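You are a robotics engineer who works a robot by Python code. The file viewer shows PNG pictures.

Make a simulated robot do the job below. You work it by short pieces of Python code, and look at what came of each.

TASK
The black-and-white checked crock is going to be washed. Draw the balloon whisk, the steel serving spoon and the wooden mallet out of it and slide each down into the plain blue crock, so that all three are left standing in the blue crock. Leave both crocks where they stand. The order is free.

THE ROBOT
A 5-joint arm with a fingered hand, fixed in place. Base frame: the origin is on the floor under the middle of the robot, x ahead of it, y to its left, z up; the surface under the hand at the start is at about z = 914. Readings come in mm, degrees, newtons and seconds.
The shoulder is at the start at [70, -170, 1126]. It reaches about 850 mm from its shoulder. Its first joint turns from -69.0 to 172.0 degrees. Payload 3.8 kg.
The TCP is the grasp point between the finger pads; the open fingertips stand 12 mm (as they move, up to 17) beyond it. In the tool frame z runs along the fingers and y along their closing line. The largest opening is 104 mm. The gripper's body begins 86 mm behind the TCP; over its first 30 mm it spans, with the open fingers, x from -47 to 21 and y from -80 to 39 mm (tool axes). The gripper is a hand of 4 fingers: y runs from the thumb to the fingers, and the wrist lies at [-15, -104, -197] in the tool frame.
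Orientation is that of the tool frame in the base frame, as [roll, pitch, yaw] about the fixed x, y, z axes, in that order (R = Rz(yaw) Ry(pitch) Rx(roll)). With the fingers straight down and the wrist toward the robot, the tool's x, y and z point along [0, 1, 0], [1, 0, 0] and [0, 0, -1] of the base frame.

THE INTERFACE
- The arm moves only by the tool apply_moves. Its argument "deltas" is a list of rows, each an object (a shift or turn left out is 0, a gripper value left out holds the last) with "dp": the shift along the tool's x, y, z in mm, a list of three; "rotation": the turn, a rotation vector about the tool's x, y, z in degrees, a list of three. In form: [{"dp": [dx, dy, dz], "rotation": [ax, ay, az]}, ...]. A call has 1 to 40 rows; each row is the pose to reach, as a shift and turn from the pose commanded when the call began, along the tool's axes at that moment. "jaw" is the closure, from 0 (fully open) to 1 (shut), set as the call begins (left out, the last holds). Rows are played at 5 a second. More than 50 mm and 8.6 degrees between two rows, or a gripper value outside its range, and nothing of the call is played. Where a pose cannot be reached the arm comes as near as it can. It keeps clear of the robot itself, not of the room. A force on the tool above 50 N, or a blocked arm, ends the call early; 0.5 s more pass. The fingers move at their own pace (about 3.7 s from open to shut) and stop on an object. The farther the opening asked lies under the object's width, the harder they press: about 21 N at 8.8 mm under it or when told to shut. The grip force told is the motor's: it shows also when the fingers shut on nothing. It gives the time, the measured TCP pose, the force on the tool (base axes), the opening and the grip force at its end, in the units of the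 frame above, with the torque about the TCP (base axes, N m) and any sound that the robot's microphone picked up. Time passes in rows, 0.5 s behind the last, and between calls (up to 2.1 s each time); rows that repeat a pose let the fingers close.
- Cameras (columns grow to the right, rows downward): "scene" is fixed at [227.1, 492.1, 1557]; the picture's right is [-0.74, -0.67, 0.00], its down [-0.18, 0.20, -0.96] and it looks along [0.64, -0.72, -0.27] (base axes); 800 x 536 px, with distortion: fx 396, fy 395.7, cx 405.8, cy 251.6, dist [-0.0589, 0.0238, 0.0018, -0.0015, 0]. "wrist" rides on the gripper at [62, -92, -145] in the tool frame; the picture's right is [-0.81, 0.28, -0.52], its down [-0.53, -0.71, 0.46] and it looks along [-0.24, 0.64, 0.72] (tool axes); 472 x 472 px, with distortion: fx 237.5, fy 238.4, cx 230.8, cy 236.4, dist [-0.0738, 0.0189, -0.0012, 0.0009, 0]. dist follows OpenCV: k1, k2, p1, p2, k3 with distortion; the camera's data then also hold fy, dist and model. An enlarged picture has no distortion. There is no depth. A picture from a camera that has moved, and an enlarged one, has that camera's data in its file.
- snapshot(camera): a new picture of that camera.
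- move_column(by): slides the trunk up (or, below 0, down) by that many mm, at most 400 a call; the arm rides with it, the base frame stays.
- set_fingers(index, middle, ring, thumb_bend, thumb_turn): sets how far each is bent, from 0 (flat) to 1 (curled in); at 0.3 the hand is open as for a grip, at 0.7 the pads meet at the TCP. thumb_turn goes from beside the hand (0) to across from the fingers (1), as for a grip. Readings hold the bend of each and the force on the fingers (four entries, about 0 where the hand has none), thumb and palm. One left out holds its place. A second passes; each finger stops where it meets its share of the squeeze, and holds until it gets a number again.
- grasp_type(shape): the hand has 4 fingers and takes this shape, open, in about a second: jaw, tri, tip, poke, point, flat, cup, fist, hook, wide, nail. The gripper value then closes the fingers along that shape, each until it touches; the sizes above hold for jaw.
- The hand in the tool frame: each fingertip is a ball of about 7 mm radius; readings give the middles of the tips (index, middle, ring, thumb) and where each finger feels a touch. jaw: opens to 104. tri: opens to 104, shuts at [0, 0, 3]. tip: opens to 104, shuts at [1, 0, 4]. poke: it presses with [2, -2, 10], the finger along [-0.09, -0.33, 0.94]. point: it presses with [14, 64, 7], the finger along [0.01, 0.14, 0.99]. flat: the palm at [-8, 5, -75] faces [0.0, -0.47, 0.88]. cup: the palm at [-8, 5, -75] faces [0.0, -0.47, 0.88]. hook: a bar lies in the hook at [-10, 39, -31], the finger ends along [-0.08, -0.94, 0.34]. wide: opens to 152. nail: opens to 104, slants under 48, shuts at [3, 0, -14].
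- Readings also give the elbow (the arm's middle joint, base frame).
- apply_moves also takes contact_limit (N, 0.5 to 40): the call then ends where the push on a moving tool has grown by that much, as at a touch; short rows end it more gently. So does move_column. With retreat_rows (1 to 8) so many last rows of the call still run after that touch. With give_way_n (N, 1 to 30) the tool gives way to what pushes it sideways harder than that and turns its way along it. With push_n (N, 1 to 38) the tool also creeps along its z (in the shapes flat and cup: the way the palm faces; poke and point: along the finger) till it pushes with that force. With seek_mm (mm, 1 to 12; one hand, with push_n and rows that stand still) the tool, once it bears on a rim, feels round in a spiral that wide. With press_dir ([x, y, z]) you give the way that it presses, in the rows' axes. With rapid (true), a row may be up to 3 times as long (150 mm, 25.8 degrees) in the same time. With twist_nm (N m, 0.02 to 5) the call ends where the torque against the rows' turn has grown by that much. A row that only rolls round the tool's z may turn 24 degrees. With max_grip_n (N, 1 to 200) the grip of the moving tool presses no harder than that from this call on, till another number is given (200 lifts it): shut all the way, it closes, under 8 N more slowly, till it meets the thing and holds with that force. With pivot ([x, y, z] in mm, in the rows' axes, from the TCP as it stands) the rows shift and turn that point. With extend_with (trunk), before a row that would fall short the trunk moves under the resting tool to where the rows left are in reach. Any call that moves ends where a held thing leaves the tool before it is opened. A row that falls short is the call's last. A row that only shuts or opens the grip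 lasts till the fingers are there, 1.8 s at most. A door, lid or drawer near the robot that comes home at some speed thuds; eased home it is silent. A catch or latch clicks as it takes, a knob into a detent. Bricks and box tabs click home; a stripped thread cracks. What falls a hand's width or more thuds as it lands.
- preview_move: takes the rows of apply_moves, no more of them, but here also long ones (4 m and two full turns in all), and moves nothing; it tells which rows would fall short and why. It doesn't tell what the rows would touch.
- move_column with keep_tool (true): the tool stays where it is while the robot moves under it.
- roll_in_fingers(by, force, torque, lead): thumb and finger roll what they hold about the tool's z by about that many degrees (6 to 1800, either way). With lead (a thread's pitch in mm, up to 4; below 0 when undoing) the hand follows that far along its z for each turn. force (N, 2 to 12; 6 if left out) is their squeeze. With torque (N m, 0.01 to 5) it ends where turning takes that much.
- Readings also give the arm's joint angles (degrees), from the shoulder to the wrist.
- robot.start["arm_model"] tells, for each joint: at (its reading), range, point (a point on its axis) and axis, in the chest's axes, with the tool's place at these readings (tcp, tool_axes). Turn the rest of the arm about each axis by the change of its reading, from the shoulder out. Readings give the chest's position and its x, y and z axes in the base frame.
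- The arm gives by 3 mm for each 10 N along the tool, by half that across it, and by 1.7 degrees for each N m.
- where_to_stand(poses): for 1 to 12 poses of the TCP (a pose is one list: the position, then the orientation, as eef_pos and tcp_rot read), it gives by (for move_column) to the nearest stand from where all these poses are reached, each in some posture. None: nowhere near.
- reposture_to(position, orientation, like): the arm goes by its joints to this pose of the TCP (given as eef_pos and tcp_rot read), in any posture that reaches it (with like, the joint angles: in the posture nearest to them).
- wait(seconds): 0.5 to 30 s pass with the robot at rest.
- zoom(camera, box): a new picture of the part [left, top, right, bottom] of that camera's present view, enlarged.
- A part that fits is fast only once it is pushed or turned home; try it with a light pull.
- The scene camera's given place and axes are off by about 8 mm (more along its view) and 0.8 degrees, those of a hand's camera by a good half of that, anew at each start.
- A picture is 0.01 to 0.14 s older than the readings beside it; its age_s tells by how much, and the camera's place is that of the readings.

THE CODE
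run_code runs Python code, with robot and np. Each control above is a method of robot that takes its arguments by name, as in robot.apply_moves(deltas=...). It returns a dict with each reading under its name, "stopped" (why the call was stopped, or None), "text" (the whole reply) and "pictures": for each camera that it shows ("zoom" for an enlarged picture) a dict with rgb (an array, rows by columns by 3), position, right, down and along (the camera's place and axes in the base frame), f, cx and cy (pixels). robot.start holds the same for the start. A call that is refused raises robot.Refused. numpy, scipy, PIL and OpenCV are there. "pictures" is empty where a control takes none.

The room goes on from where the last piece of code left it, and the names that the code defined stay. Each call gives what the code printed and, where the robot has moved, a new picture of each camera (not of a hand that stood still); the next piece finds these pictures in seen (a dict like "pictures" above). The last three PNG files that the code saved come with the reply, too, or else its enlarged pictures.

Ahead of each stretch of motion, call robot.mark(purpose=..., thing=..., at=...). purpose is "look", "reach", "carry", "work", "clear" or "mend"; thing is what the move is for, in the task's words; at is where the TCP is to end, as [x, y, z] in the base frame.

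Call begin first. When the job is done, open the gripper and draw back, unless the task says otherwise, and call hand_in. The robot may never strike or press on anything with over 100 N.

Request:
begin()

```text
The code runs in /workdir/runs/start0.
time: 0.0
eef_pos: [598.0, 12.0, 1355.5]
tcp_rot: [-180.0, 0.0, 90.0]
wrist_force: [-0.1, 0.2, -0.7]
ft_torque: [-0.03, -0.03, 0.01]
opening: 103.8
grip_force: 0.1
shape: jaw
bend: [0.3, 0.3, 0.3, 0.3, 0.97]
finger forces: [0.0, 0.0, 0.0, 0.1, 0.0, 0.0]
fingertips: [[5.4, 57.1, 3.5], [-11.1, 58.7, 3.7], [-28.0, 59.8, 0.2], [0.8, -58.8, 1.9]]
joint angles: [127.0, -15.6, 0.0, 17.6, 0.0, -107.6, 15.6]
elbow: [313.6, -78.0, 1345.5]
trunk travel left (down, up): [-578.0, 362.0]
chest position: [0.0, -0.8, 1125.2]
chest axes: [[1.0, 0.0, -0.0001], [0.0, 1.0, 0.0001], [0.0001, -0.0001, 1.0]]
at 0 s; pictures: scene, wrist
```

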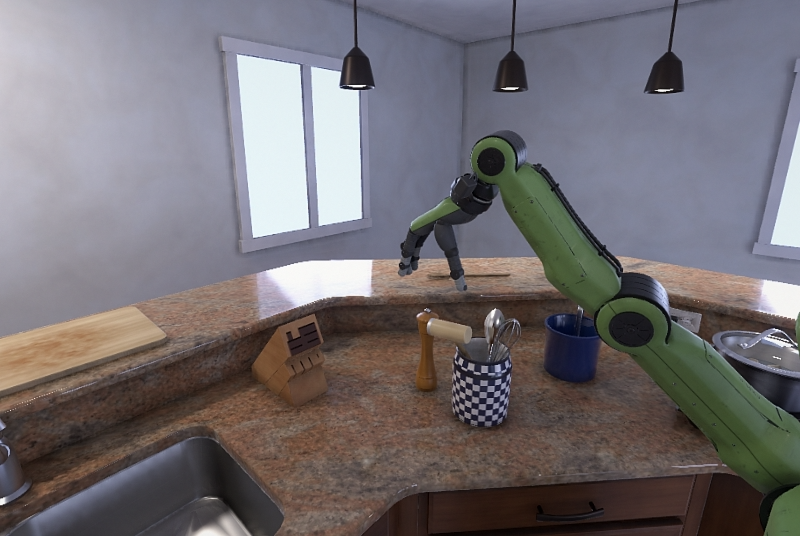

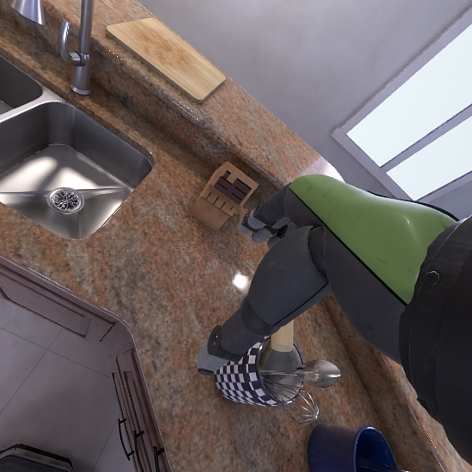

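```python
print(robot.start.keys())
print(robot.start['arm_model'])
for k,v in robot.start['pictures'].items():
    print(k,{a:b for a,b in v.items() if a!='rgb'})
z1=robot.zoom(camera='scene',box=[410,290,550,430])
z2=robot.zoom(camera='scene',box=[510,280,630,400])
z3=robot.zoom(camera='wrist',box=[200,300,360,460])
for z in (z1,z2,z3):
    print(z['text']); print({a:(b if a!='rgb' else b.shape) for a,b in z['pictures']['zoom'].items()})
```

```text
dict_keys(['stopped', 'text', 'time', 'eef_pos', 'tcp_rot', 'wrist_force', 'ft_torque', 'opening', 'grip_force', 'shape', 'bend', 'finger forces', 'fingertips', 'joint angles', 'elbow', 'trunk travel left (down, up)', 'chest position', 'chest axes', 'pictures', 'arm_model'])
{'at': [126.97, -15.63, 0.0, 17.6, 0.0, -107.57, 15.62], 'range': [[-66.0, 170.0], [-23.0, 147.0], [0.0, 0.0], [2.0, 144.0], [0.0, 0.0], [-115.0, 115.0], [-172.0, 172.0]], 'point': [[69.9, -100.3, 0.1], [69.9, -169.5, 0.1], [148.3, -142.1, 59.1], [313.3, -78.0, 220.4], [387.2, -52.3, 275.0], [493.5, -2.8, 428.0], [526.6, -2.8, 384.1]], 'axis': [[0.0, -1.0, 0.0001], [0.6015, -0.0001, -0.7989], [0.0, 0.0, 0.0], [0.2152, -0.963, 0.1621], [0.0, 0.0, 0.0], [0.2152, -0.963, 0.1621], [0.6018, 0.0001, -0.7986]], 'slides': [False, False, False, False, False, False, False], 'tcp': [598.0, 12.2, 230.8], 'tool_axes': [[-0.0001, 1.0, 0.0], [1.0, 0.0001, 0.0], [0.0, 0.0, -1.0]]}
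scene {'position': array([ 227.1,  492.1, 1557. ]), 'right': array([-0.7448, -0.6673,  0.    ]), 'down': array([-0.1769,  0.1975, -0.9642]), 'along': array([ 0.6434, -0.7182, -0.2651]), 'f': 396.0, 'cx': 405.8, 'cy': 251.6, 'fy': 395.7, 'dist': array([-0.0589,  0.0238,  0.0018, -0.0015,  0.    ]), 'model': 'radial', 'age_s': 0.061}
wrist {'position': array([ 507. ,   73.2, 1502.2]), 'right': array([ 0.2745, -0.8111,  0.5165]), 'down': array([-0.7133, -0.5319, -0.4563]), 'along': array([ 0.6448, -0.2432, -0.7247]), 'f': 237.5, 'cx': 230.8, 'cy': 236.4, 'fy': 238.4, 'dist': array([-0.0738,  0.0189, -0.0012,  0.0009,  0.    ]), 'model': 'radial', 'age_s': 0.023}
3.76 times; it has an f, cx and cy of its own
{'position': array([ 227.1,  492.1, 1557. ]), 'right': array([-0.7448, -0.6673,  0.    ]), 'down': array([-0.1769,  0.1975, -0.9642]), 'along': array([ 0.6434, -0.7182, -0.2651]), 'f': 1489.4, 'cx': 115.7, 'cy': -144.6, 'age_s': 0.061, 'rgb': (538, 800, 3)}
4.36 times; it has an f, cx and cy of its own
{'position': array([ 227.1,  492.1, 1557. ]), 'right': array([-0.7448, -0.6673,  0.    ]), 'down': array([-0.1769,  0.1975, -0.9642]), 'along': array([ 0.6434, -0.7182, -0.2651]), 'f': 1728.0, 'cx': -330.0, 'cy': -124.4, 'age_s': 0.061, 'rgb': (538, 800, 3)}
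2.69 times; it has an f, cx and cy of its own
{'position': array([ 507. ,   73.2, 1502.2]), 'right': array([ 0.2745, -0.8111,  0.5165]), 'down': array([-0.7133, -0.5319, -0.4563]), 'along': array([ 0.6448, -0.2432, -0.7247]), 'f': 639.8, 'cx': 94.2, 'cy': -172.2, 'age_s': 0.023, 'rgb': (472, 472, 3)}
at 0 s; pictures: 002_zoom.png, 003_zoom.png, 004_zoom.png
```

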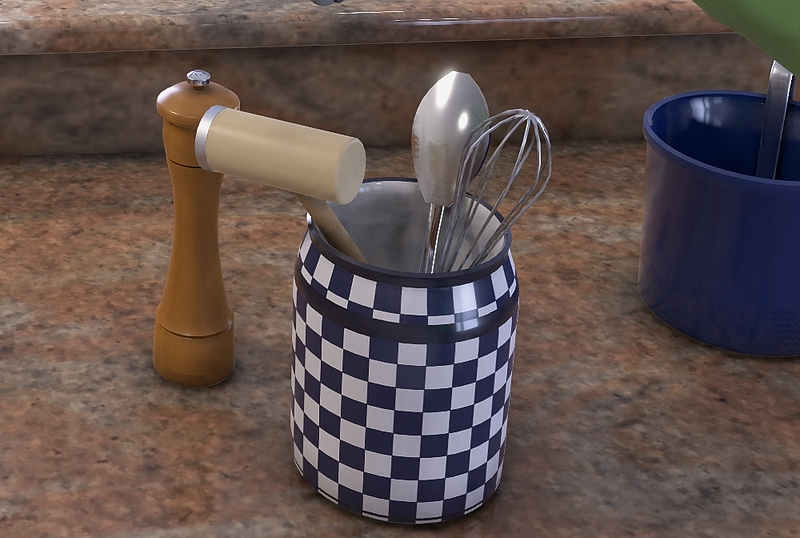

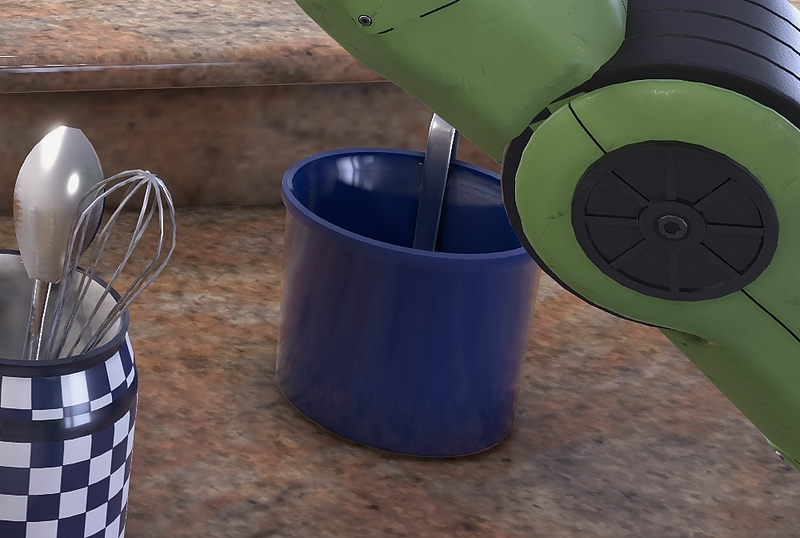

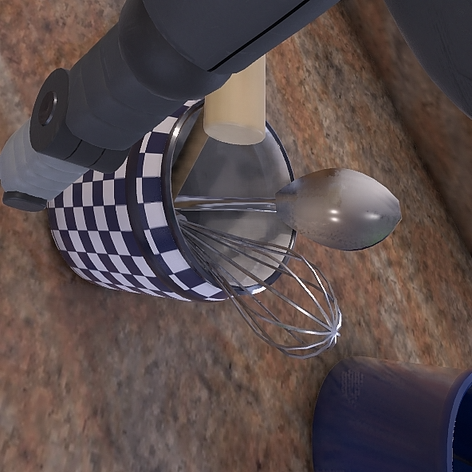

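```python
import cv2
from PIL import Image, ImageDraw
from scipy.spatial.transform import Rotation as Rot
np.set_printoptions(precision=2,suppress=True,linewidth=150)
def ray(p,u,v):
    if 'dist' in p and p['dist'] is not None:
        K=np.array([[p['f'],0,p['cx']],[0,p.get('fy',p['f']),p['cy']],[0,0,1]])
        x,y=cv2.undistortPoints(np.array([[[u,v]]],float),K,np.array(p['dist']))[0,0]
    else:
        x=(u-p['cx'])/p['f'];y=(v-p['cy'])/p.get('fy',p['f'])
    d=x*np.array(p['right'])+y*np.array(p['down'])+np.array(p['along'])
    return np.array(p['position'],float),d/np.linalg.norm(d)
def proj(p,X):
    X=np.atleast_2d(X)-p['position']
    c=np.stack([X@p['right'],X@p['down'],X@p['along']],1)
    K=np.array([[p['f'],0,p['cx']],[0,p.get('fy',p['f']),p['cy']],[0,0,1]])
    d=np.array(p['dist']) if 'dist' in p else np.zeros(5)
    return cv2.projectPoints(c.astype(float),np.zeros(3),np.zeros(3),K,d)[0][:,0]
def tri(*rays):
    A=np.zeros((3,3));b=np.zeros(3)
    for o,d in rays:
        M=np.eye(3)-np.outer(d,d);A+=M;b+=M@o
    X=np.linalg.solve(A,b)
    return X,[round(float(np.linalg.norm(np.cross(X-o,d))),1) for o,d in rays]
def atz(r,z):
    o,d=r;return o+d*(z-o[2])/d[2]
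Z1=z1['pictures']['zoom'];Z2=z2['pictures']['zoom'];Z3=z3['pictures']['zoom']
print('whisk tip',tri(ray(Z1,527,113),ray(Z3,337,332)))
print('spoon tip',tri(ray(Z1,456,71),ray(Z3,401,212)))
print('spoon neck',tri(ray(Z1,438,205),ray(Z3,277,205)))
print('mallet near face',tri(ray(Z1,351,171),ray(Z3,235,133)))
S0=robot.start['pictures']['scene'];W0=robot.start['pictures']['wrist']
z4=robot.zoom(camera='scene',box=[415,298,535,378]);Z4=z4['pictures']['zoom']
z5=robot.zoom(camera='wrist',box=[255,335,345,425]);Z5=z5['pictures']['zoom']
z6=robot.zoom(camera='wrist',box=[300,372,400,472]);Z6=z6['pictures']['zoom']
```

```text
whisk tip (array([ 577.82, -268.59, 1183.24]), [6.2, 6.2])
spoon tip (array([ 674.04, -363.68, 1150.88]), [7.8, 7.8])
spoon neck (array([ 666.95, -331.68, 1063.78]), [4.5, 4.5])
mallet near face (array([ 676.77, -234.12, 1122.45]), [3.3, 3.3])
at 0 s; pictures: 005_zoom.png, 006_zoom.png, 007_zoom.png
```

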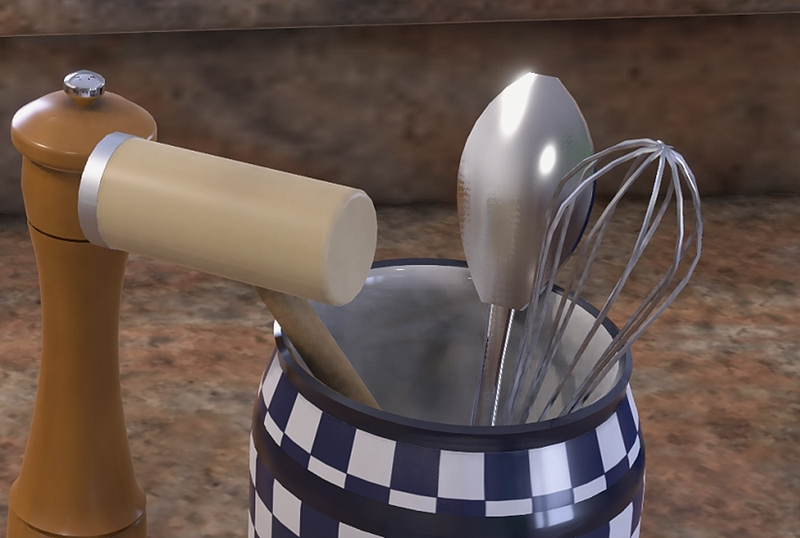

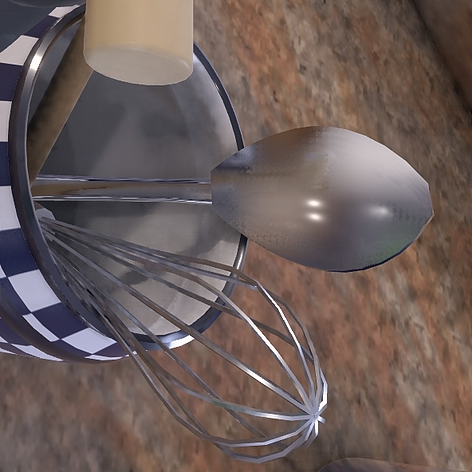

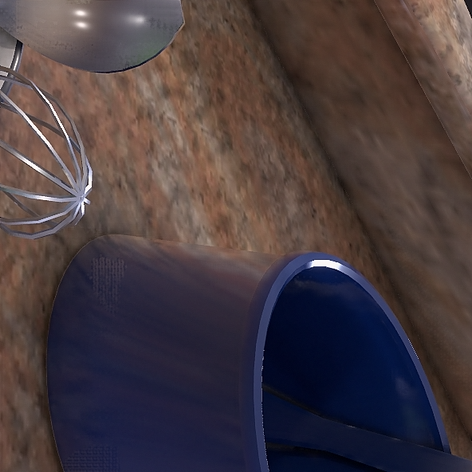

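```python
from scipy.optimize import least_squares
AM=robot.start['arm_model']
q0=np.array(AM['at']);P=np.array(AM['point']);AX=np.array(AM['axis']);RNG=np.array(AM['range'])
T0=np.array(AM['tcp']);R0=np.array(AM['tool_axes']).T
J=[0,1,3,5,6]
def fk(q,cz=1125.2,full=False):
    R=np.eye(3);t=np.zeros(3);pts={}
    for j in J:
        pts[j]=R@P[j]+t+np.array([0,-0.8,cz])
        a=AX[j]/np.linalg.norm(AX[j])
        Rj=Rot.from_rotvec(a*np.radians(q[j]-q0[j])).as_matrix()
        t=t+R@(P[j]-Rj@P[j]);R=R@Rj
    p=R@T0+t+np.array([0,-0.8,cz])
    if full: return p,R@R0,pts
    return p,R@R0
print(fk(q0,full=True))
def eul(R): return Rot.from_matrix(R).as_euler('xyz',degrees=True)
def Rm(e): return Rot.from_euler('xyz',e,degrees=True).as_matrix()
def circfit(pts):
    pts=np.array(pts)[:,:2]
    r=least_squares(lambda x:np.linalg.norm(pts-x[:2],axis=1)-x[2],[*pts.mean(0),60]);return r.x,np.abs(r.fun).max()
rimS=[(274,335),(285,372),(330,405),(400,428),(470,436),(550,429),(605,406),(632,368),(620,328),(580,297),(450,261),(400,259)]
rimW=[(53,10),(24,52),(9,120),(9,190),(25,255),(60,310),(110,341),(165,350),(215,326),(245,262),(243,125),(222,62),(197,27)]
for z in range(1060,1125,10):
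    print(z,circfit([atz(ray(Z4,*p),z) for p in rimS]),circfit([atz(ray(Z5,*p),z) for p in rimW]))
baseS=[(299,474),(320,497),(360,516),(410,524),(455,518),(485,503),(499,485)]
print(circfit([atz(ray(Z1,*p),914) for p in baseS]))
baseB=[(277,381),(290,408),(330,433),(380,450),(440,457),(490,449),(512,434)]
print(circfit([atz(ray(Z2,*p),914) for p in baseB]))
rimB=[(283,182),(295,164),(330,151),(370,147),(420,152),(470,163),(500,175),(530,250),(500,256),(450,258),(400,252),(350,238),(310,217),(290,198)]
rimBW=[(254,460),(251,400),(255,330),(270,282),(292,259),(320,252),(355,265),(390,305),(420,360),(444,420)]
for z in range(1040,1125,10):
    a=np.array([atz(ray(Z2,*p),z) for p in rimB]);b=np.array([atz(ray(Z6,*p),z) for p in rimBW])
    print(z,circfit(a),circfit(b),cv2.fitEllipse(a[:,:2].astype(np.float32)))
z7=robot.zoom(camera='scene',box=[380,160,520,300]);Z7=z7['pictures']['zoom']
im=Image.fromarray(Z7['rgb']);d=ImageDraw.Draw(im)
Rt=Rm(robot.start['tcp_rot']);pt=np.array(robot.start['eef_pos'])
for f in robot.start['fingertips']+[[62,-92,-145],[-15,-104,-197]]:
    u,v=proj(Z7,pt+Rt@np.array(f))[0];d.ellipse([u-3,v-3,u+3,v+3],outline='red');print(u,v)
im.save('a.png')
```

```text
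(array([ 598. ,   11.4, 1356. ]), array([[-0.,  1.,  0.],
       [ 1.,  0.,  0.],
       [ 0.,  0., -1.]]), {0: array([  69.9, -101.1, 1125.3]), 1: array([  69.9, -170.3, 1125.3]), 3: array([ 313.3,  -78.8, 1345.6]), 5: array([ 493.5,   -3.6, 1553.2]), 6: array([ 526.6,   -3.6, 1509.3])})
1060 (array([ 674.26, -295.8 ,   66.96]), np.float64(1.437133758413438)) (array([ 663.64, -292.21,   72.94]), np.float64(2.72997969267918))
1070 (array([ 665.26, -279.95,   65.61]), np.float64(1.4082175860735617)) (array([ 660.09, -283.94,   71.29]), np.float64(2.6682433829485745))
1080 (array([ 656.26, -264.09,   64.26]), np.float64(1.3793014139000235)) (array([ 656.55, -275.68,   69.64]), np.float64(2.6065070694874777))
1090 (array([ 647.26, -248.24,   62.91]), np.float64(1.3503852402574807)) (array([ 653.01, -267.42,   67.99]), np.float64(2.544770758726642))
1100 (array([ 638.27, -232.39,   61.57]), np.float64(1.3214690695386793)) (array([ 649.47, -259.15,   66.34]), np.float64(2.483034448143158))
1110 (array([ 629.27, -216.53,   60.22]), np.float64(1.292552896730463)) (array([ 645.93, -250.89,   64.69]), np.float64(2.421298137543019))
1120 (array([ 620.27, -200.68,   58.87]), np.float64(1.2636367244935798)) (array([ 642.38, -242.63,   63.04]), np.float64(2.359561826519389))
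(array([ 655.95, -262.88,   70.16]), np.float64(0.8523357067011261))
(array([ 552.07, -597.62,   75.13]), np.float64(1.9450169065076324))
1040 (array([ 562.47, -631.65,   83.66]), np.float64(1.5615864441919456)) (array([ 544.85, -643.12,   89.1 ]), np.float64(1.0454221164811912)) ((562.6510009765625, -631.5531005859375), (165.30960083007812, 168.8622283935547), 175.500244140625)
1050 (array([ 555.98, -609.91,   82.05]), np.float64(1.5313816771896427)) (array([ 544.03, -627.63,   87.17]), np.float64(1.0228037234849978)) ((556.16064453125, -609.8190307617188), (162.1121368408203, 165.59600830078125), 175.49978637695312)
1060 (array([ 549.49, -588.17,   80.43]), np.float64(1.5011769101289048)) (array([ 543.21, -612.13,   85.24]), np.float64(1.0001853303372314)) ((549.6703491210938, -588.0848999023438), (158.9146270751953, 162.32980346679688), 175.50045776367188)
1070 (array([ 543.01, -566.44,   78.81]), np.float64(1.4709721429996563)) (array([ 542.39, -596.63,   83.32]), np.float64(0.9775669385502965)) ((543.1799926757812, -566.350830078125), (155.7171630859375, 159.06362915039062), 175.5)
1080 (array([ 536.52, -544.7 ,   77.19]), np.float64(1.440767375476895)) (array([ 541.57, -581.13,   81.39]), np.float64(0.954948545470927)) ((536.6896362304688, -544.61669921875), (152.51971435546875, 155.79742431640625), 175.49996948242188)
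1090 (array([ 530.03, -522.97,   75.57]), np.float64(1.410562608751576)) (array([ 540.75, -565.63,   79.46]), np.float64(0.9323301527683157)) ((530.1992797851562, -522.8826293945312), (149.32220458984375, 152.53125), 175.5001220703125)
1100 (array([ 523.55, -501.23,   73.95]), np.float64(1.3803578418240505)) (array([ 539.93, -550.14,   77.53]), np.float64(0.9097117595173501)) ((523.7089233398438, -501.14849853515625), (146.124755859375, 149.26504516601562), 175.50010681152344)
1110 (array([ 517.06, -479.49,   72.34]), np.float64(1.3501530750641422)) (array([ 539.12, -534.64,   75.61]), np.float64(0.8870933665780711)) ((517.2185668945312, -479.4143981933594), (142.92726135253906, 145.99884033203125), 175.5005340576172)
1120 (array([ 510.57, -457.76,   70.72]), np.float64(1.3199483075456584)) (array([ 538.3 , -519.14,   73.68]), np.float64(0.8644749733081625)) ((510.72821044921875, -457.6802978515625), (139.7297821044922, 142.732666015625), 175.50015258789062)
225.09231659411623 415.7215775931131
246.81217820805958 407.14454853324327
269.16564914183317 391.24836924984396
449.34598964197494 468.69460345364797
446.60346275654575 116.63700285887359
604.6361043178979 -48.47063342224152
at 0 s; pictures: a.png
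```

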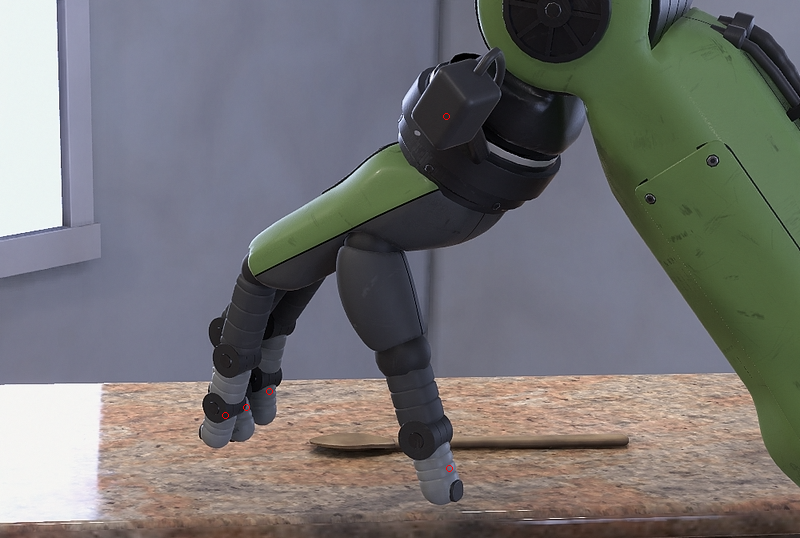

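```python
def show(p,pts=(),name='a.png',scale=1,lines=(),col='red'):
    im=Image.fromarray(p['rgb'])
    if scale!=1: im=im.resize((int(im.width*scale),int(im.height*scale)),Image.LANCZOS)
    d=ImageDraw.Draw(im)
    for X in pts:
        u,v=(proj(p,X)[0]+.5)*scale-.5;d.ellipse([u-3,v-3,u+3,v+3],outline=col)
    for L in lines:
        uv=(proj(p,np.array(L))+.5)*scale-.5;d.line([tuple(x) for x in uv],fill=col)
    im.save(name)
z8=robot.zoom(camera='wrist',box=[180,150,300,270]);Z8=z8['pictures']['zoom']
z9=robot.zoom(camera='wrist',box=[170,300,270,400]);Z9=z9['pictures']['zoom']
z10=robot.zoom(camera='scene',box=[230,300,350,410]);Z10=z10['pictures']['zoom']
tips=[pt+Rt@np.array(f) for f in robot.start['fingertips']]
show(Z8,tips,'a.png',2);show(Z9,tips,'b.png',2);show(Z10,[],'c.png')
```

```text
at 0 s; pictures: a.png, b.png, c.png
```

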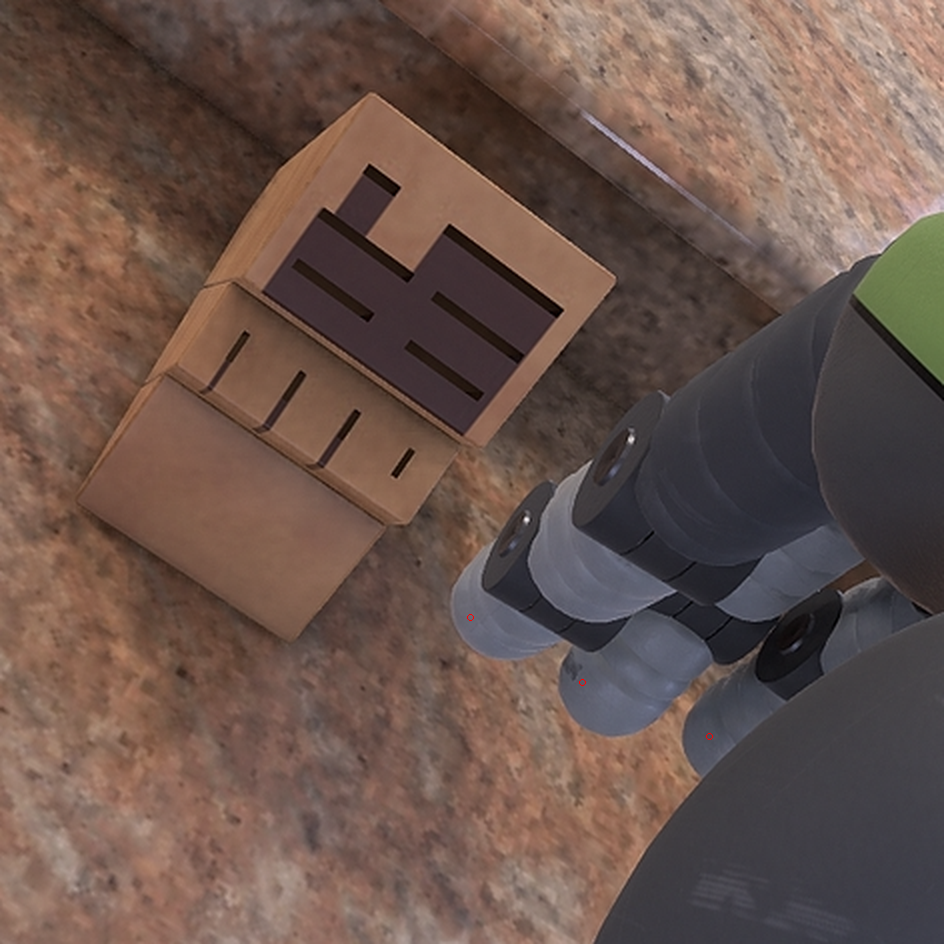

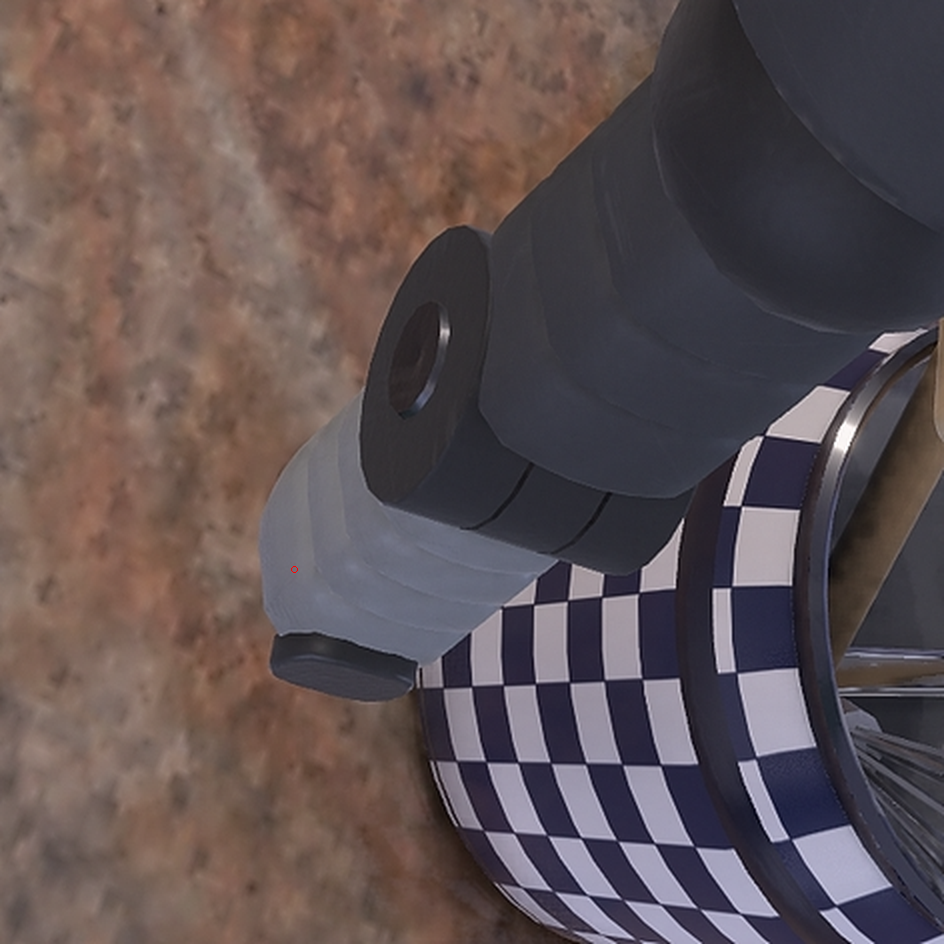

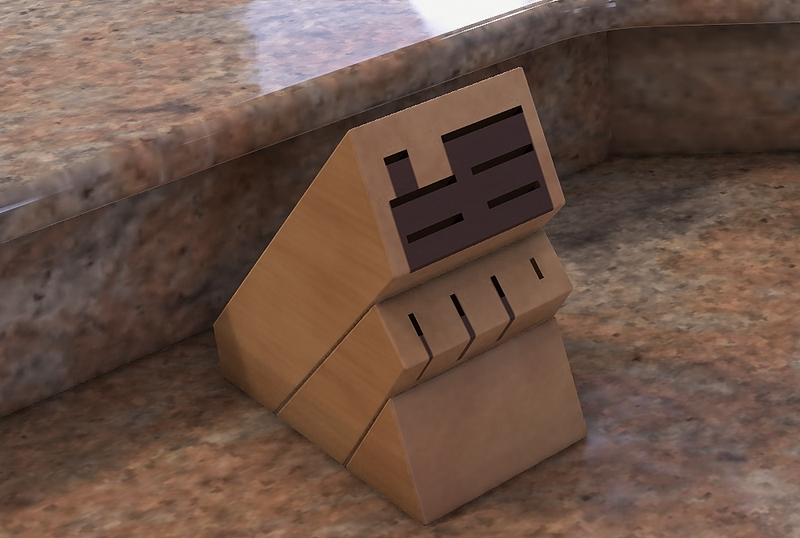

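```python
def ortho(p,x0,x1,y0,y1,res=1.5,z=914):
    xs=np.arange(x1,x0,-res);ys=np.arange(y1,y0,-res)
    X,Y=np.meshgrid(xs,ys,indexing='ij')
    Pn=np.stack([X.ravel(),Y.ravel(),np.full(X.size,z)],1)-p['position']
    c=np.stack([Pn@p['right'],Pn@p['down'],Pn@p['along']],1)
    x=c[:,0]/c[:,2];y=c[:,1]/c[:,2]
    if 'dist' in p:
        k1,k2,p1,p2,k3=p['dist'];r2=x*x+y*y;s=1+k1*r2+k2*r2*r2
        x,y=x*s+2*p1*x*y+p2*(r2+2*x*x),y*s+p1*(r2+2*y*y)+2*p2*x*y
    u=(x*p['f']+p['cx']);v=(y*p.get('fy',p['f'])+p['cy'])
    u[c[:,2]<=0]=-99
    return cv2.remap(p['rgb'],u.reshape(X.shape).astype(np.float32),v.reshape(X.shape).astype(np.float32),cv2.INTER_LINEAR)
ZS=[robot.zoom(camera='scene',box=b)['pictures']['zoom'] for b in ([0,336,300,536],[230,336,530,536],[450,330,750,530])]
ZW=[robot.zoom(camera='wrist',box=b)['pictures']['zoom'] for b in ([60,60,260,260],[60,180,260,380],[120,280,312,472])]
def mosaic(L,*a,**k):
    o=None
    for p in L:
        i=ortho(p,*a,**k)
        if o is None:o=i
        else:
            m=cv2.erode((o.sum(2)>0).astype(np.uint8),np.ones((5,5)))==0;o[m]=i[m]
    return o
EXT=(300,1200,-600,600)
oS=mosaic(ZS,*EXT);oW=mosaic(ZW,*EXT)
Image.fromarray(np.hstack([oS,oW])).save('a.png')
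```

```text
at 0 s; pictures: a.png
```

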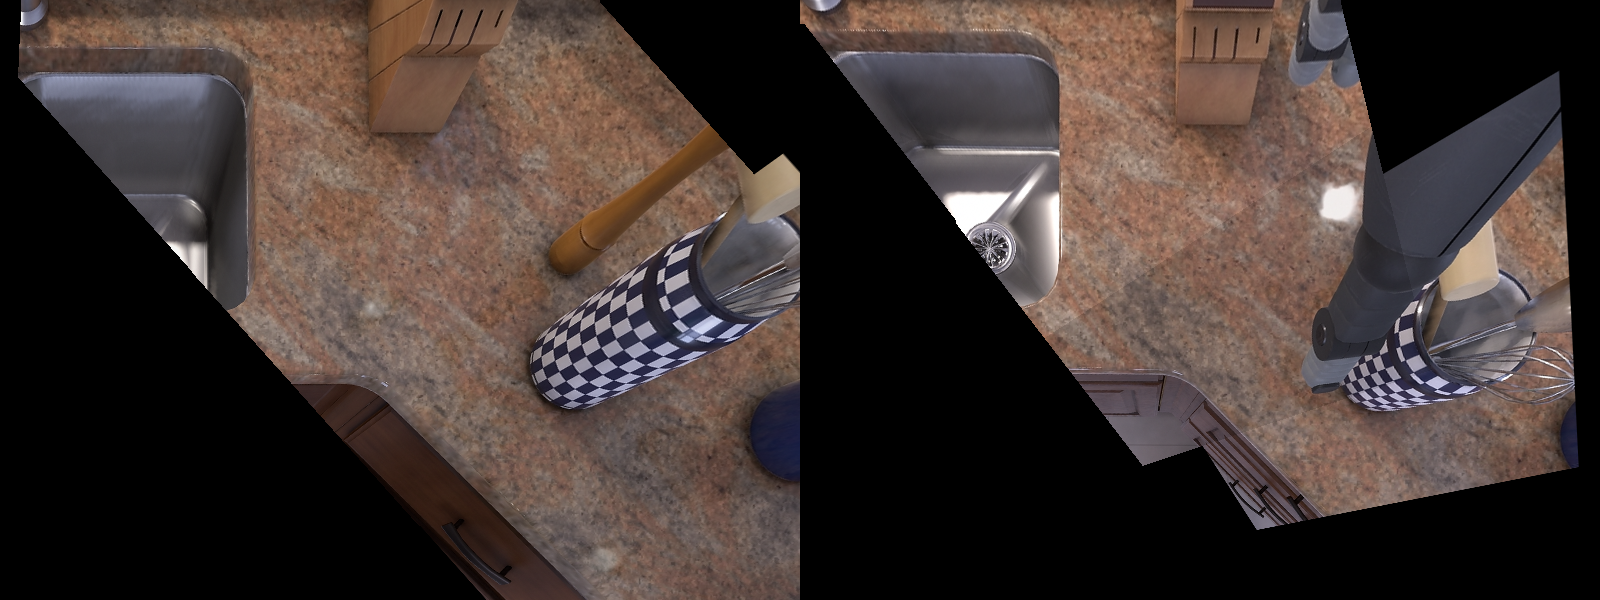

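```python
def hp(o):
    g=cv2.cvtColor(o,cv2.COLOR_RGB2GRAY).astype(np.float32)
    return cv2.GaussianBlur(g,(0,0),1.0)-cv2.GaussianBlur(g,(0,0),6)
def match(oA,oB,ext,res=1.5,h=20,s=25,step=25,thr=0.6):
    a=hp(oA);b=hp(oB);out=[]
    for i in range(h+s,a.shape[0]-h-s,step):
        for j in range(h+s,a.shape[1]-h-s,step):
            pa=oA[i-h:i+h+1,j-h:j+h+1]
            if (pa.sum(2)==0).any():continue
            t=a[i-h:i+h+1,j-h:j+h+1]
            if t.std()>9 or t.std()<1.5:continue
            r=cv2.matchTemplate(b[i-h-s:i+h+s+1,j-h-s:j+h+s+1],t,cv2.TM_CCOEFF_NORMED)
            k,l=np.unravel_index(r.argmax(),r.shape)
            if r.max()<thr or k in(0,2*s) or l in (0,2*s):continue
            dk=(r[k-1,l]-r[k+1,l])/(2*(r[k-1,l]-2*r[k,l]+r[k+1,l]));dl=(r[k,l-1]-r[k,l+1])/(2*(r[k,l-1]-2*r[k,l]+r[k,l+1]))
            out.append(([ext[1]-i*res,ext[3]-j*res,914],[ext[1]-(i+k+dk-s)*res,ext[3]-(j+l+dl-s)*res,914],r.max()))
    return out
M0=match(oS,oW,EXT);print(len(M0))
def corr(p,c):
    # c: 3 shifts and 3 turns (deg) in the camera's axes
    q=dict(p);A=np.stack([p['right'],p['down'],p['along']],1)
    q['position']=p['position']+A@c[:3];B=A@Rot.from_rotvec(np.radians(c[3:6])).as_matrix()
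    q['right'],q['down'],q['along']=B.T;return q
uvS=np.array([proj(S0,m[0])[0] for m in M0]);uvW=np.array([proj(W0,m[1])[0] for m in M0])
def rays(p,uv):
    uv=np.array(uv,float)
    if 'dist' in p:
        K=np.array([[p['f'],0,p['cx']],[0,p.get('fy',p['f']),p['cy']],[0,0,1]])
        xy=cv2.undistortPointsIter(uv[:,None],K,np.array(p['dist']),None,None,(3,50,1e-9))[:,0] if hasattr(cv2,'undistortPointsIter') else cv2.undistortPoints(uv[:,None],K,np.array(p['dist']))[:,0]
    else: xy=(uv-[p['cx'],p['cy']])/p['f']
    d=xy[:,:1]*p['right']+xy[:,1:]*p['down']+p['along'];return d/np.linalg.norm(d,axis=1)[:,None]
def onz(p,uv,z):
    d=rays(p,uv);return p['position']+d*((z-p['position'][2])/d[:,2])[:,None]
h2=lambda u,v:((u+.5)/2-.5,(v+.5)/2-.5)
pairs=[(Z10,(350,129),Z8,h2(371,93)),(Z10,(522,67),Z8,h2(617,277)),(Z10,(426,524),Z8,h2(77,499)),(Z10,(586,435),Z8,h2(293,641)),(Z10,(384,157),Z8,h2(369,164)),(Z10,(521,105),Z8,h2(564,310)),(Z10,(537,268),Z8,h2(403,463)),
 (Z4,(662,147),Z5,(316,417)),(Z4,(543,73),Z5,(431,200))]
tipS=[(215,434),(240,428),(263,412),(441,489)]
def res(x):
    cs,cw=x[:6],x[6:12];zc=x[12]
    r=[cs[:3]/[5,5,8],cs[3:]/.5,cw[:3]/[3,3,4],cw[3:]/.3,[(zc-914)/2]]
    r.append((onz(corr(S0,cs),uvS,zc)-onz(corr(W0,cw),uvW,zc))[:,:2].ravel()/1.5)
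    for a,ua,b,ub in pairs:
        o1,d1=ray(corr(a,cs),*ua);o2,d2=ray(corr(b,cw),*ub);n=np.cross(d1,d2);r.append([(o1-o2)@n/np.linalg.norm(n)/1.0])
    r.append((proj(corr(Z7,cs),np.array(tips))-tipS).ravel()/5)
    c=x[13:17];b=x[17:21]
    r.append(np.linalg.norm(onz(corr(Z4,cs),rimS,c[2])[:,:2]-c[:2],axis=1)-c[3])
    r.append(np.linalg.norm(onz(corr(Z5,cw),rimW,c[2])[:,:2]-c[:2],axis=1)-c[3])
    r.append(np.linalg.norm(onz(corr(Z2,cs),rimB,b[2])[:,:2]-b[:2],axis=1)-b[3])
    r.append(np.linalg.norm(onz(corr(Z6,cw),rimBW,b[2])[:,:2]-b[:2],axis=1)-b[3])
    return np.concatenate(r)
sol=least_squares(res,[0]*12+[914,656,-270,1080,66,545,-590,1065,82],loss='soft_l1')
print(sol.x,np.median(abs(sol.fun)))
CS,CW=sol.x[:6],sol.x[6:12]
for n,(a,ua,b,ub) in dict(whisk=(Z4,(662,147),Z5,(316,417)),spoontip=(Z4,(543,73),Z5,(431,200)),neck=(Z4,(503,305),Z5,(212,188)),mface=(Z4,(352,247),Z5,(138,65))).items():
    print(n,tri(ray(corr(a,CS),*ua),ray(corr(b,CW),*ub)))
print(circfit(onz(corr(Z1,CS),baseS,914)),circfit(onz(corr(Z2,CS),baseB,914)))
print('mill',onz(corr(Z1,CS),[(194,365)],914))
```

```text
166
[   5.77    5.78  248.79    0.07    0.27    0.42  -90.74   -9.05   -1.      0.23   -0.22   -0.03 1241.49  542.68   25.71 1306.12   24.71  503.29
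 -101.68 1295.25   30.82] 0.13302625613907063
whisk (array([ 512.55,   27.73, 1344.98]), [0.2, 0.2])
spoontip (array([ 547.76,   -7.19, 1333.34]), [0.1, 0.1])
neck (array([ 545.02,    6.62, 1302.84]), [0.3, 0.3])
mface (array([ 547.5 ,   43.22, 1325.43]), [0.1, 0.1])
(array([ 761.31, -361.13,   62.23]), np.float64(0.700010341337439)) (array([ 666.45, -655.98,   66.67]), np.float64(1.6379003883571812))
mill [[ 903.46 -350.55  914.  ]]
at 0 s; pictures: none, as the robot has not moved
```

```python
def rob(r,s=1): return np.sign(r)*s*np.sqrt(np.log1p((r/s)**2))
def res(x):
    cs,cw=x[:6],x[6:12];zc=x[12]
    r=[cs[:3]/[5,5,8],cs[3:]/.5,cw[:3]/[3,3,4],cw[3:]/.3,[(zc-914)/1]]
    r.append(rob((onz(corr(S0,cs),uvS,zc)-onz(corr(W0,cw),uvW,zc))[:,:2].ravel()/1.0))
    for a,ua,b,ub in pairs:
        o1,d1=ray(corr(a,cs),*ua);o2,d2=ray(corr(b,cw),*ub);n=np.cross(d1,d2);r.append([(o1-o2)@n/np.linalg.norm(n)/1.0])
    r.append((proj(corr(Z7,cs),np.array(tips))-tipS).ravel()/5)
    c=x[13:17];b=x[17:21]
    r.append((np.linalg.norm(onz(corr(Z4,cs),rimS,c[2])[:,:2]-c[:2],axis=1)-c[3])/1.5)
    r.append((np.linalg.norm(onz(corr(Z5,cw),rimW,c[2])[:,:2]-c[:2],axis=1)-c[3])/1.5)
    r.append((np.linalg.norm(onz(corr(Z2,cs),rimB,b[2])[:,:2]-b[:2],axis=1)-b[3])/1.5)
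    r.append((np.linalg.norm(onz(corr(Z6,cw),rimBW,b[2])[:,:2]-b[:2],axis=1)-b[3])/1.5)
    return np.concatenate(r)
sol=least_squares(res,[0]*12+[914,656,-270,1080,66,545,-590,1065,82])
print(sol.x,np.median(abs(sol.fun)),sol.fun[-66:])
CS,CW=sol.x[:6],sol.x[6:12]
for n,(a,ua,b,ub) in dict(whisk=(Z4,(662,147),Z5,(316,417)),spoontip=(Z4,(543,73),Z5,(431,200)),neck=(Z4,(503,305),Z5,(212,188)),mface=(Z4,(352,247),Z5,(138,65))).items():
    print(n,tri(ray(corr(a,CS),*ua),ray(corr(b,CW),*ub)))
print(circfit(onz(corr(Z1,CS),baseS,914)),circfit(onz(corr(Z2,CS),baseB,914)))
print('mill',onz(corr(Z1,CS),[(194,365)],914))
```

```text
[  -2.11   -4.8    -6.02    0.34    0.46    0.13    0.55    1.47    3.47    0.02    0.02   -0.33  914.34  654.76 -270.99 1087.61   66.74  548.33
 -613.48 1060.8    83.5 ] 0.191871401459789 [ 0.41 -0.97 -1.09 -0.41  0.43  0.13 -0.09  1.27  0.28  0.58  0.17 -0.13 -0.38 -0.32 -0.38 -0.1  -0.23 -2.68 -0.62 -0.14 -0.55 -0.94 -0.93 -0.92
 -0.55 -0.03 -0.55 -1.97 -1.59  0.31  0.33 -0.05  1.22  2.27  1.74 -0.34 -0.39  0.69 -0.02  0.54  2.67  2.53 -0.7  -1.25 -0.98  0.42 -0.19  0.45
 -0.57 -0.58 -1.27 -0.44  0.46  0.66 -0.5  -1.1   1.68  0.43  0.6   0.62 -0.2  -0.32  0.74  0.5   0.29  1.27]
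whisk (array([ 573.97, -264.76, 1191.9 ]), [0.6, 0.6])
spoontip (array([ 668.55, -359.25, 1160.93]), [0.1, 0.1])
neck (array([ 660.71, -321.95, 1079.39]), [0.8, 0.8])
mface (array([ 667.48, -223.23, 1139.34]), [0.3, 0.3])
(array([ 657.82, -277.27,   71.14]), np.float64(0.8412183574939576)) (array([ 549.86, -618.66,   76.37]), np.float64(1.8714345112201585))
mill [[ 820.45 -265.73  914.  ]]
at 0 s; pictures: none, as the robot has not moved
```

```python
unit=lambda v:np.array(v,float)/np.linalg.norm(v)
def linedist(p,uv,A,a):
    d=rays(p,uv);n=np.cross(d,a);n/=np.linalg.norm(n,axis=1)[:,None]
    return n@(A-p['position'])
def circres(p,uv,C,a,r):
    e1=unit(np.cross(a,[0.1,0.2,1]));e2=np.cross(a,e1);t=np.linspace(0,2*np.pi,720)
    pts=C+r*(np.cos(t)[:,None]*e1+np.sin(t)[:,None]*e2)-p['position']
    d=rays(p,uv);return np.linalg.norm(np.cross(pts[None],d[:,None]),axis=2).min(1)
z4c=corr(Z4,CS);z5c=corr(Z5,CW);z3c=corr(Z3,CW)
def mres(x):
    C=x[:3];R=Rot.from_rotvec(x[3:6]).as_matrix();a=R[:,0];h=R[:,2];r,L,rh=x[6:9]
    return np.concatenate([abs(linedist(z4c,[(130,137),(358,189),(107,248),(335,305)],C,a))-r,
      abs(linedist(z5c,[(84,0),(84,55),(193,0),(193,68)],C,a))-r,
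      circres(z4c,[(358,189),(374,210),(377,240),(365,280),(345,304),(328,290),(325,255),(335,215)],C-a*L/2,a,r),
      circres(z4c,[(118,132),(95,150),(80,190),(82,230),(100,247)],C+a*L/2,a,r),
      circres(z5c,[(84,58),(100,74),(140,84),(175,82),(193,72),(140,47)],C-a*L/2,a,r),
      abs(linedist(z4c,[(257,291),(320,380),(310,302),(381,408)],C,h))-rh,
      abs(linedist(z5c,[(82,28),(28,125),(94,70),(37,176)],C,h))-rh])
best=None
for yaw in (0,45,90):
    s=least_squares(mres,[700,-200,1150,*Rot.from_euler('xyz',[-20,0,yaw],degrees=True).as_rotvec(),22,100,9])
    print(s.cost,s.x)
    if best is None or s.cost<best.cost:best=s
MX=best.x;RM=Rot.from_rotvec(MX[3:6]).as_matrix();print(RM, MX[:3]-RM[:,2]*(MX[2]-922)/RM[2,2]);print(best.fun)
# whisk axis
wt=np.array([573.97,-264.76,1191.9])
def planeN(p,u1,u2):
    d=rays(p,[u1,u2]);return unit(np.cross(d[0],d[1]))
wa=unit(np.cross(planeN(z4c,(662,147),(533,420)),planeN(z5c,(316,417),(42,222))));wa*=np.sign(wa[2]);print('whisk',wa,wt-wa*(wt[2]-922)/wa[2])
sa=unit(np.cross(planeN(z4c,(503,307),(486,423)),planeN(z5c,(210,190),(35,187))));sa*=np.sign(sa[2]);sn=np.array([660.71,-321.95,1079.39]);print('spoon',sa,sn-sa*(sn[2]-922)/sa[2])
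za=robot.zoom(camera='scene',box=[470,302,540,368])['pictures']['zoom']
zb=robot.zoom(camera='wrist',box=[285,345,345,405])['pictures']['zoom']
zc=robot.zoom(camera='wrist',box=[255,360,325,430])['pictures']['zoom']
show(za,[],'a.png',1.7);show(zb,[],'b.png',2);show(zc,[],'c.png',2)
```

```text
146.1126525919818 [ 715.17 -216.51 1138.45   -0.53    0.16    0.01   19.84  105.82    7.48]
207.32410605473765 [ 700.33 -194.72 1150.71    1.79    0.58    0.91   20.19   94.64   17.22]
341.6568741195581 [ 456.42  130.05 1354.24    0.58   -0.15    2.1    13.84  906.9     7.03]
[[ 0.99 -0.05  0.15]
 [-0.03  0.86  0.5 ]
 [-0.16 -0.5   0.85]] [ 676.76 -343.85  922.  ]
[ 1.33 -2.26  0.79  2.95  0.56 -1.35  1.42  1.79  2.26  2.28  1.82  1.11  2.17  0.08  2.82  3.76  2.76  1.25  0.72  1.81  1.17  1.45  2.34  3.16
  2.16  1.89  2.1  -2.2  -5.23  1.99  4.82  1.32  8.74 -4.26 -5.18]
whisk [-0.33  0.03  0.94] [ 669.18 -274.23  922.  ]
spoon [ 0.08 -0.32  0.94] [ 647.73 -268.23  922.  ]
at 0 s; pictures: a.png, b.png, c.png
```

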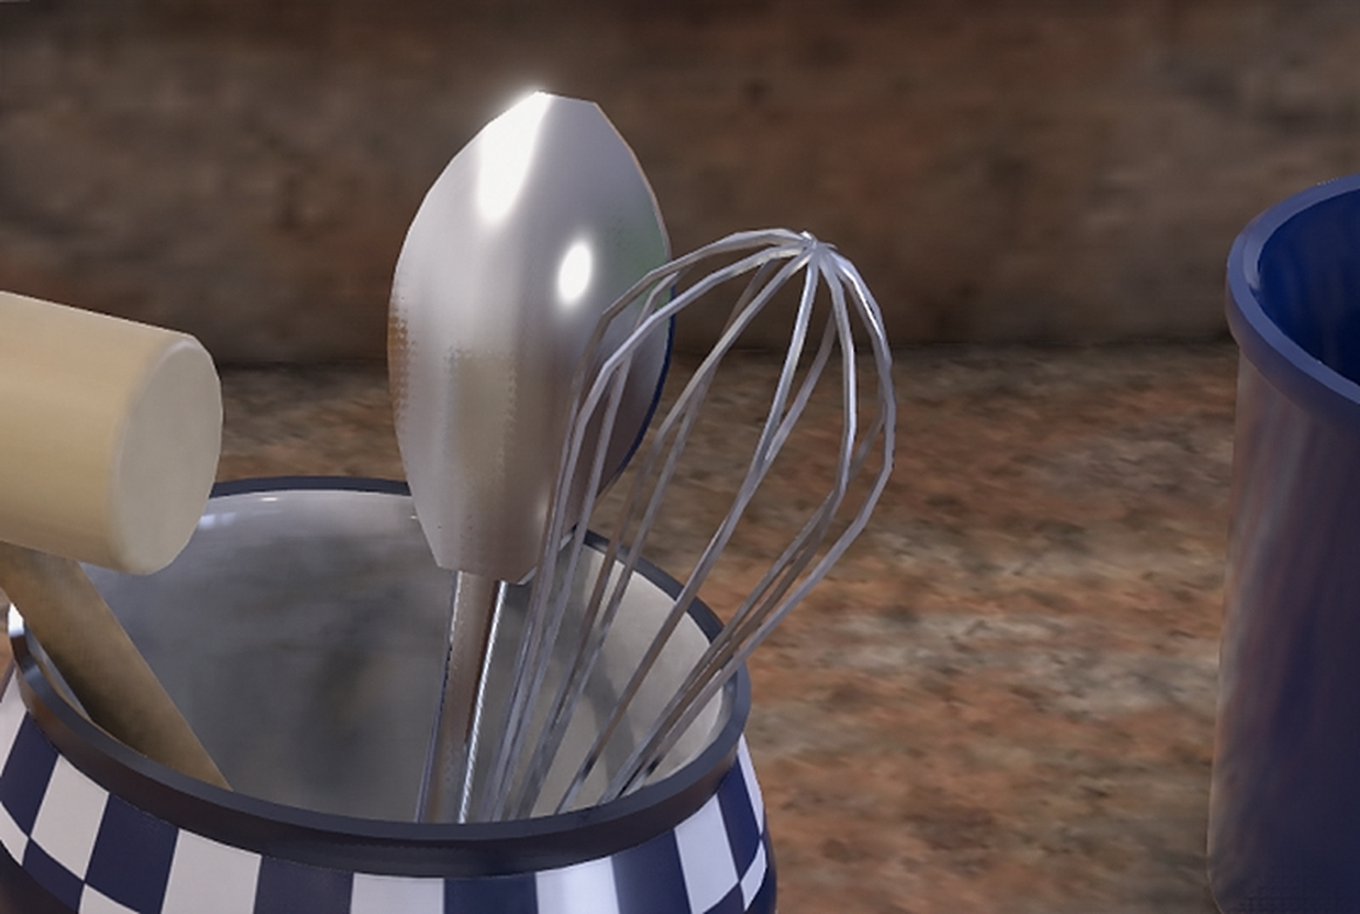

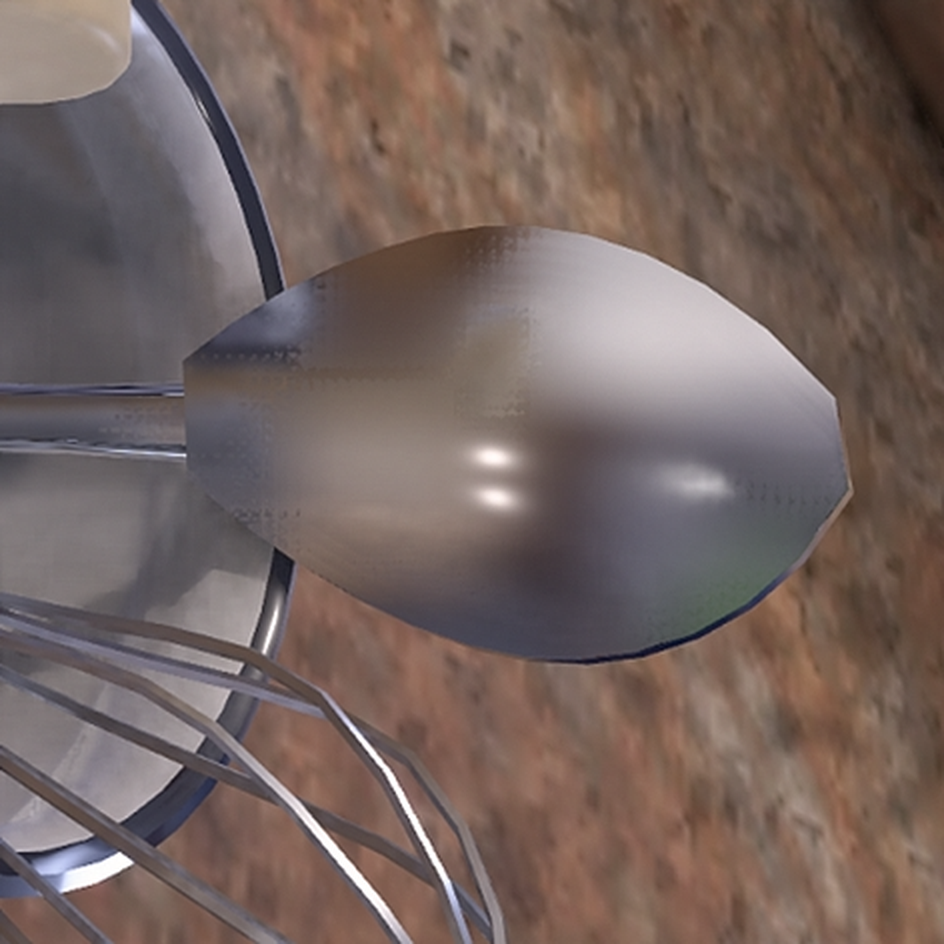

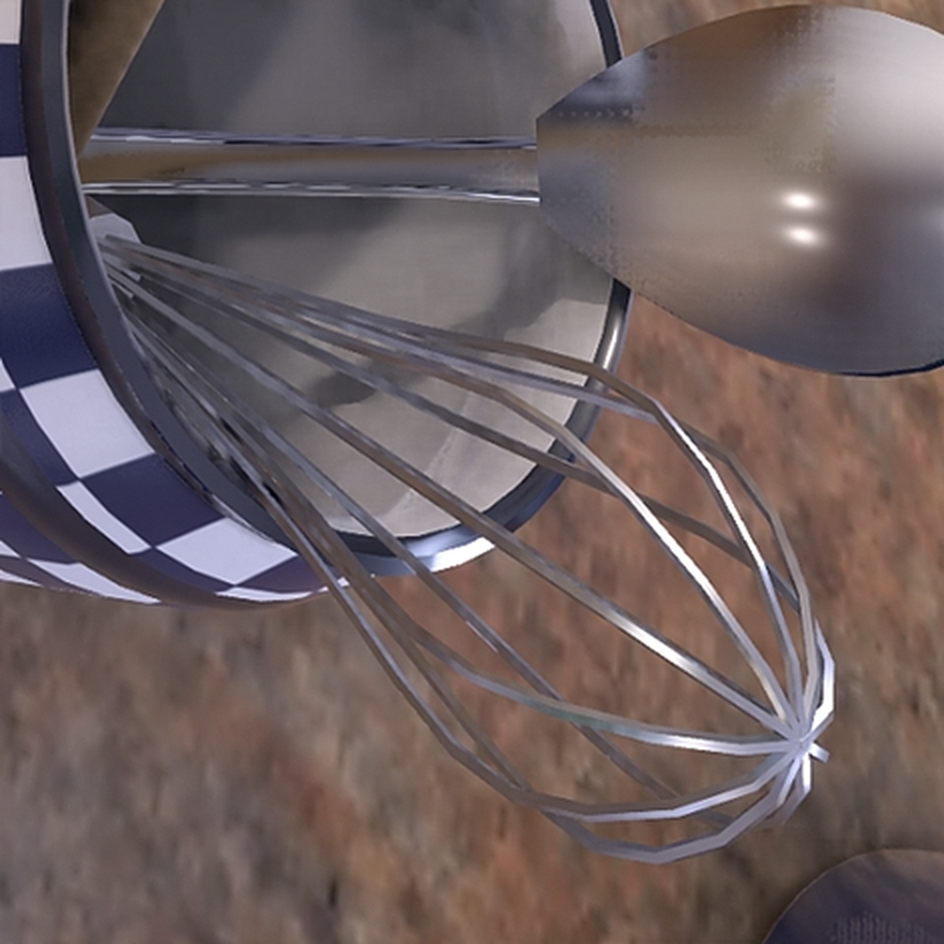

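```python
def sph(az,el): az,el=np.radians([az,el]);return np.array([np.cos(el)*np.cos(az),np.cos(el)*np.sin(az),np.sin(el)])
def mres2(x):
    C=x[:3];a=sph(x[3],x[4]);r,L=x[5:7]
    return np.concatenate([abs(linedist(z4c,[(130,137),(358,189),(107,248),(335,305)],C,a))-r,
      abs(linedist(z5c,[(84,0),(84,55),(193,0),(193,68)],C,a))-r,
      abs(linedist(z3c,[(205,97),(265,58)],C,a))-r,
      circres(z4c,[(358,189),(374,210),(377,240),(365,280),(345,304),(328,290),(325,255),(335,215)],C-a*L/2,a,r-.7),
      circres(z4c,[(118,132),(95,150),(80,190),(82,230),(100,247)],C+a*L/2,a,r),
      circres(z5c,[(84,58),(100,74),(140,84),(175,82),(193,72)],C-a*L/2,a,r-.7)])
best=None
for yaw in (0,20,45,70):
  for el in (-20,0,20):
    s=least_squares(mres2,[700,-200,1150,yaw,el,22,100])
    if best is None or s.cost<best.cost:best=s
print(best.cost,best.x,best.fun)
MX=best.x
n1=planeN(z4c,(283,296),(355,400));n2=planeN(z5c,(78,65),(30,157))
ha=unit(np.cross(n1,n2));ha*=np.sign(ha[2]);print(ha,ha@sph(*MX[3:5]))
for z in (922,1087,1140):
    print(np.linalg.solve(np.array([n1,n2,[0,0,1]]),[n1@z4c['position'],n2@z5c['position'],z]))
def circ(C,a,r,n=40):
    a=unit(a);e1=unit(np.cross(a,[0.1,0.2,1]));e2=np.cross(a,e1);t=np.linspace(0,2*np.pi,n)
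    return np.array(C)+r*(np.cos(t)[:,None]*e1+np.sin(t)[:,None]*e2)
a=sph(*MX[3:5]);L=[circ(MX[:3]+s*a*MX[6]/2,a,MX[5]) for s in(-1,0,1)]
show(z4c,[],'a.png',1.5,L);show(z3c,[],'b.png',2,L)
```

```text
1.5396194461429709 [ 716.86 -217.65 1136.55    5.89   -3.5    20.91   99.93] [-0.2  -0.76 -0.1  -0.18  0.6  -0.43  0.04 -0.32 -0.42  0.17  0.22  0.5   0.25  0.22  0.06  0.21  0.07  0.1   0.73  0.09  0.06  0.04  0.39  0.23
  0.3   0.33  0.15  0.36]
[0.47 0.32 0.83] 0.4469633373590846
[ 596.42 -301.97  922.  ]
[ 690.07 -238.72 1087.  ]
[ 720.15 -218.4  1140.  ]
at 0 s; pictures: a.png, b.png
```

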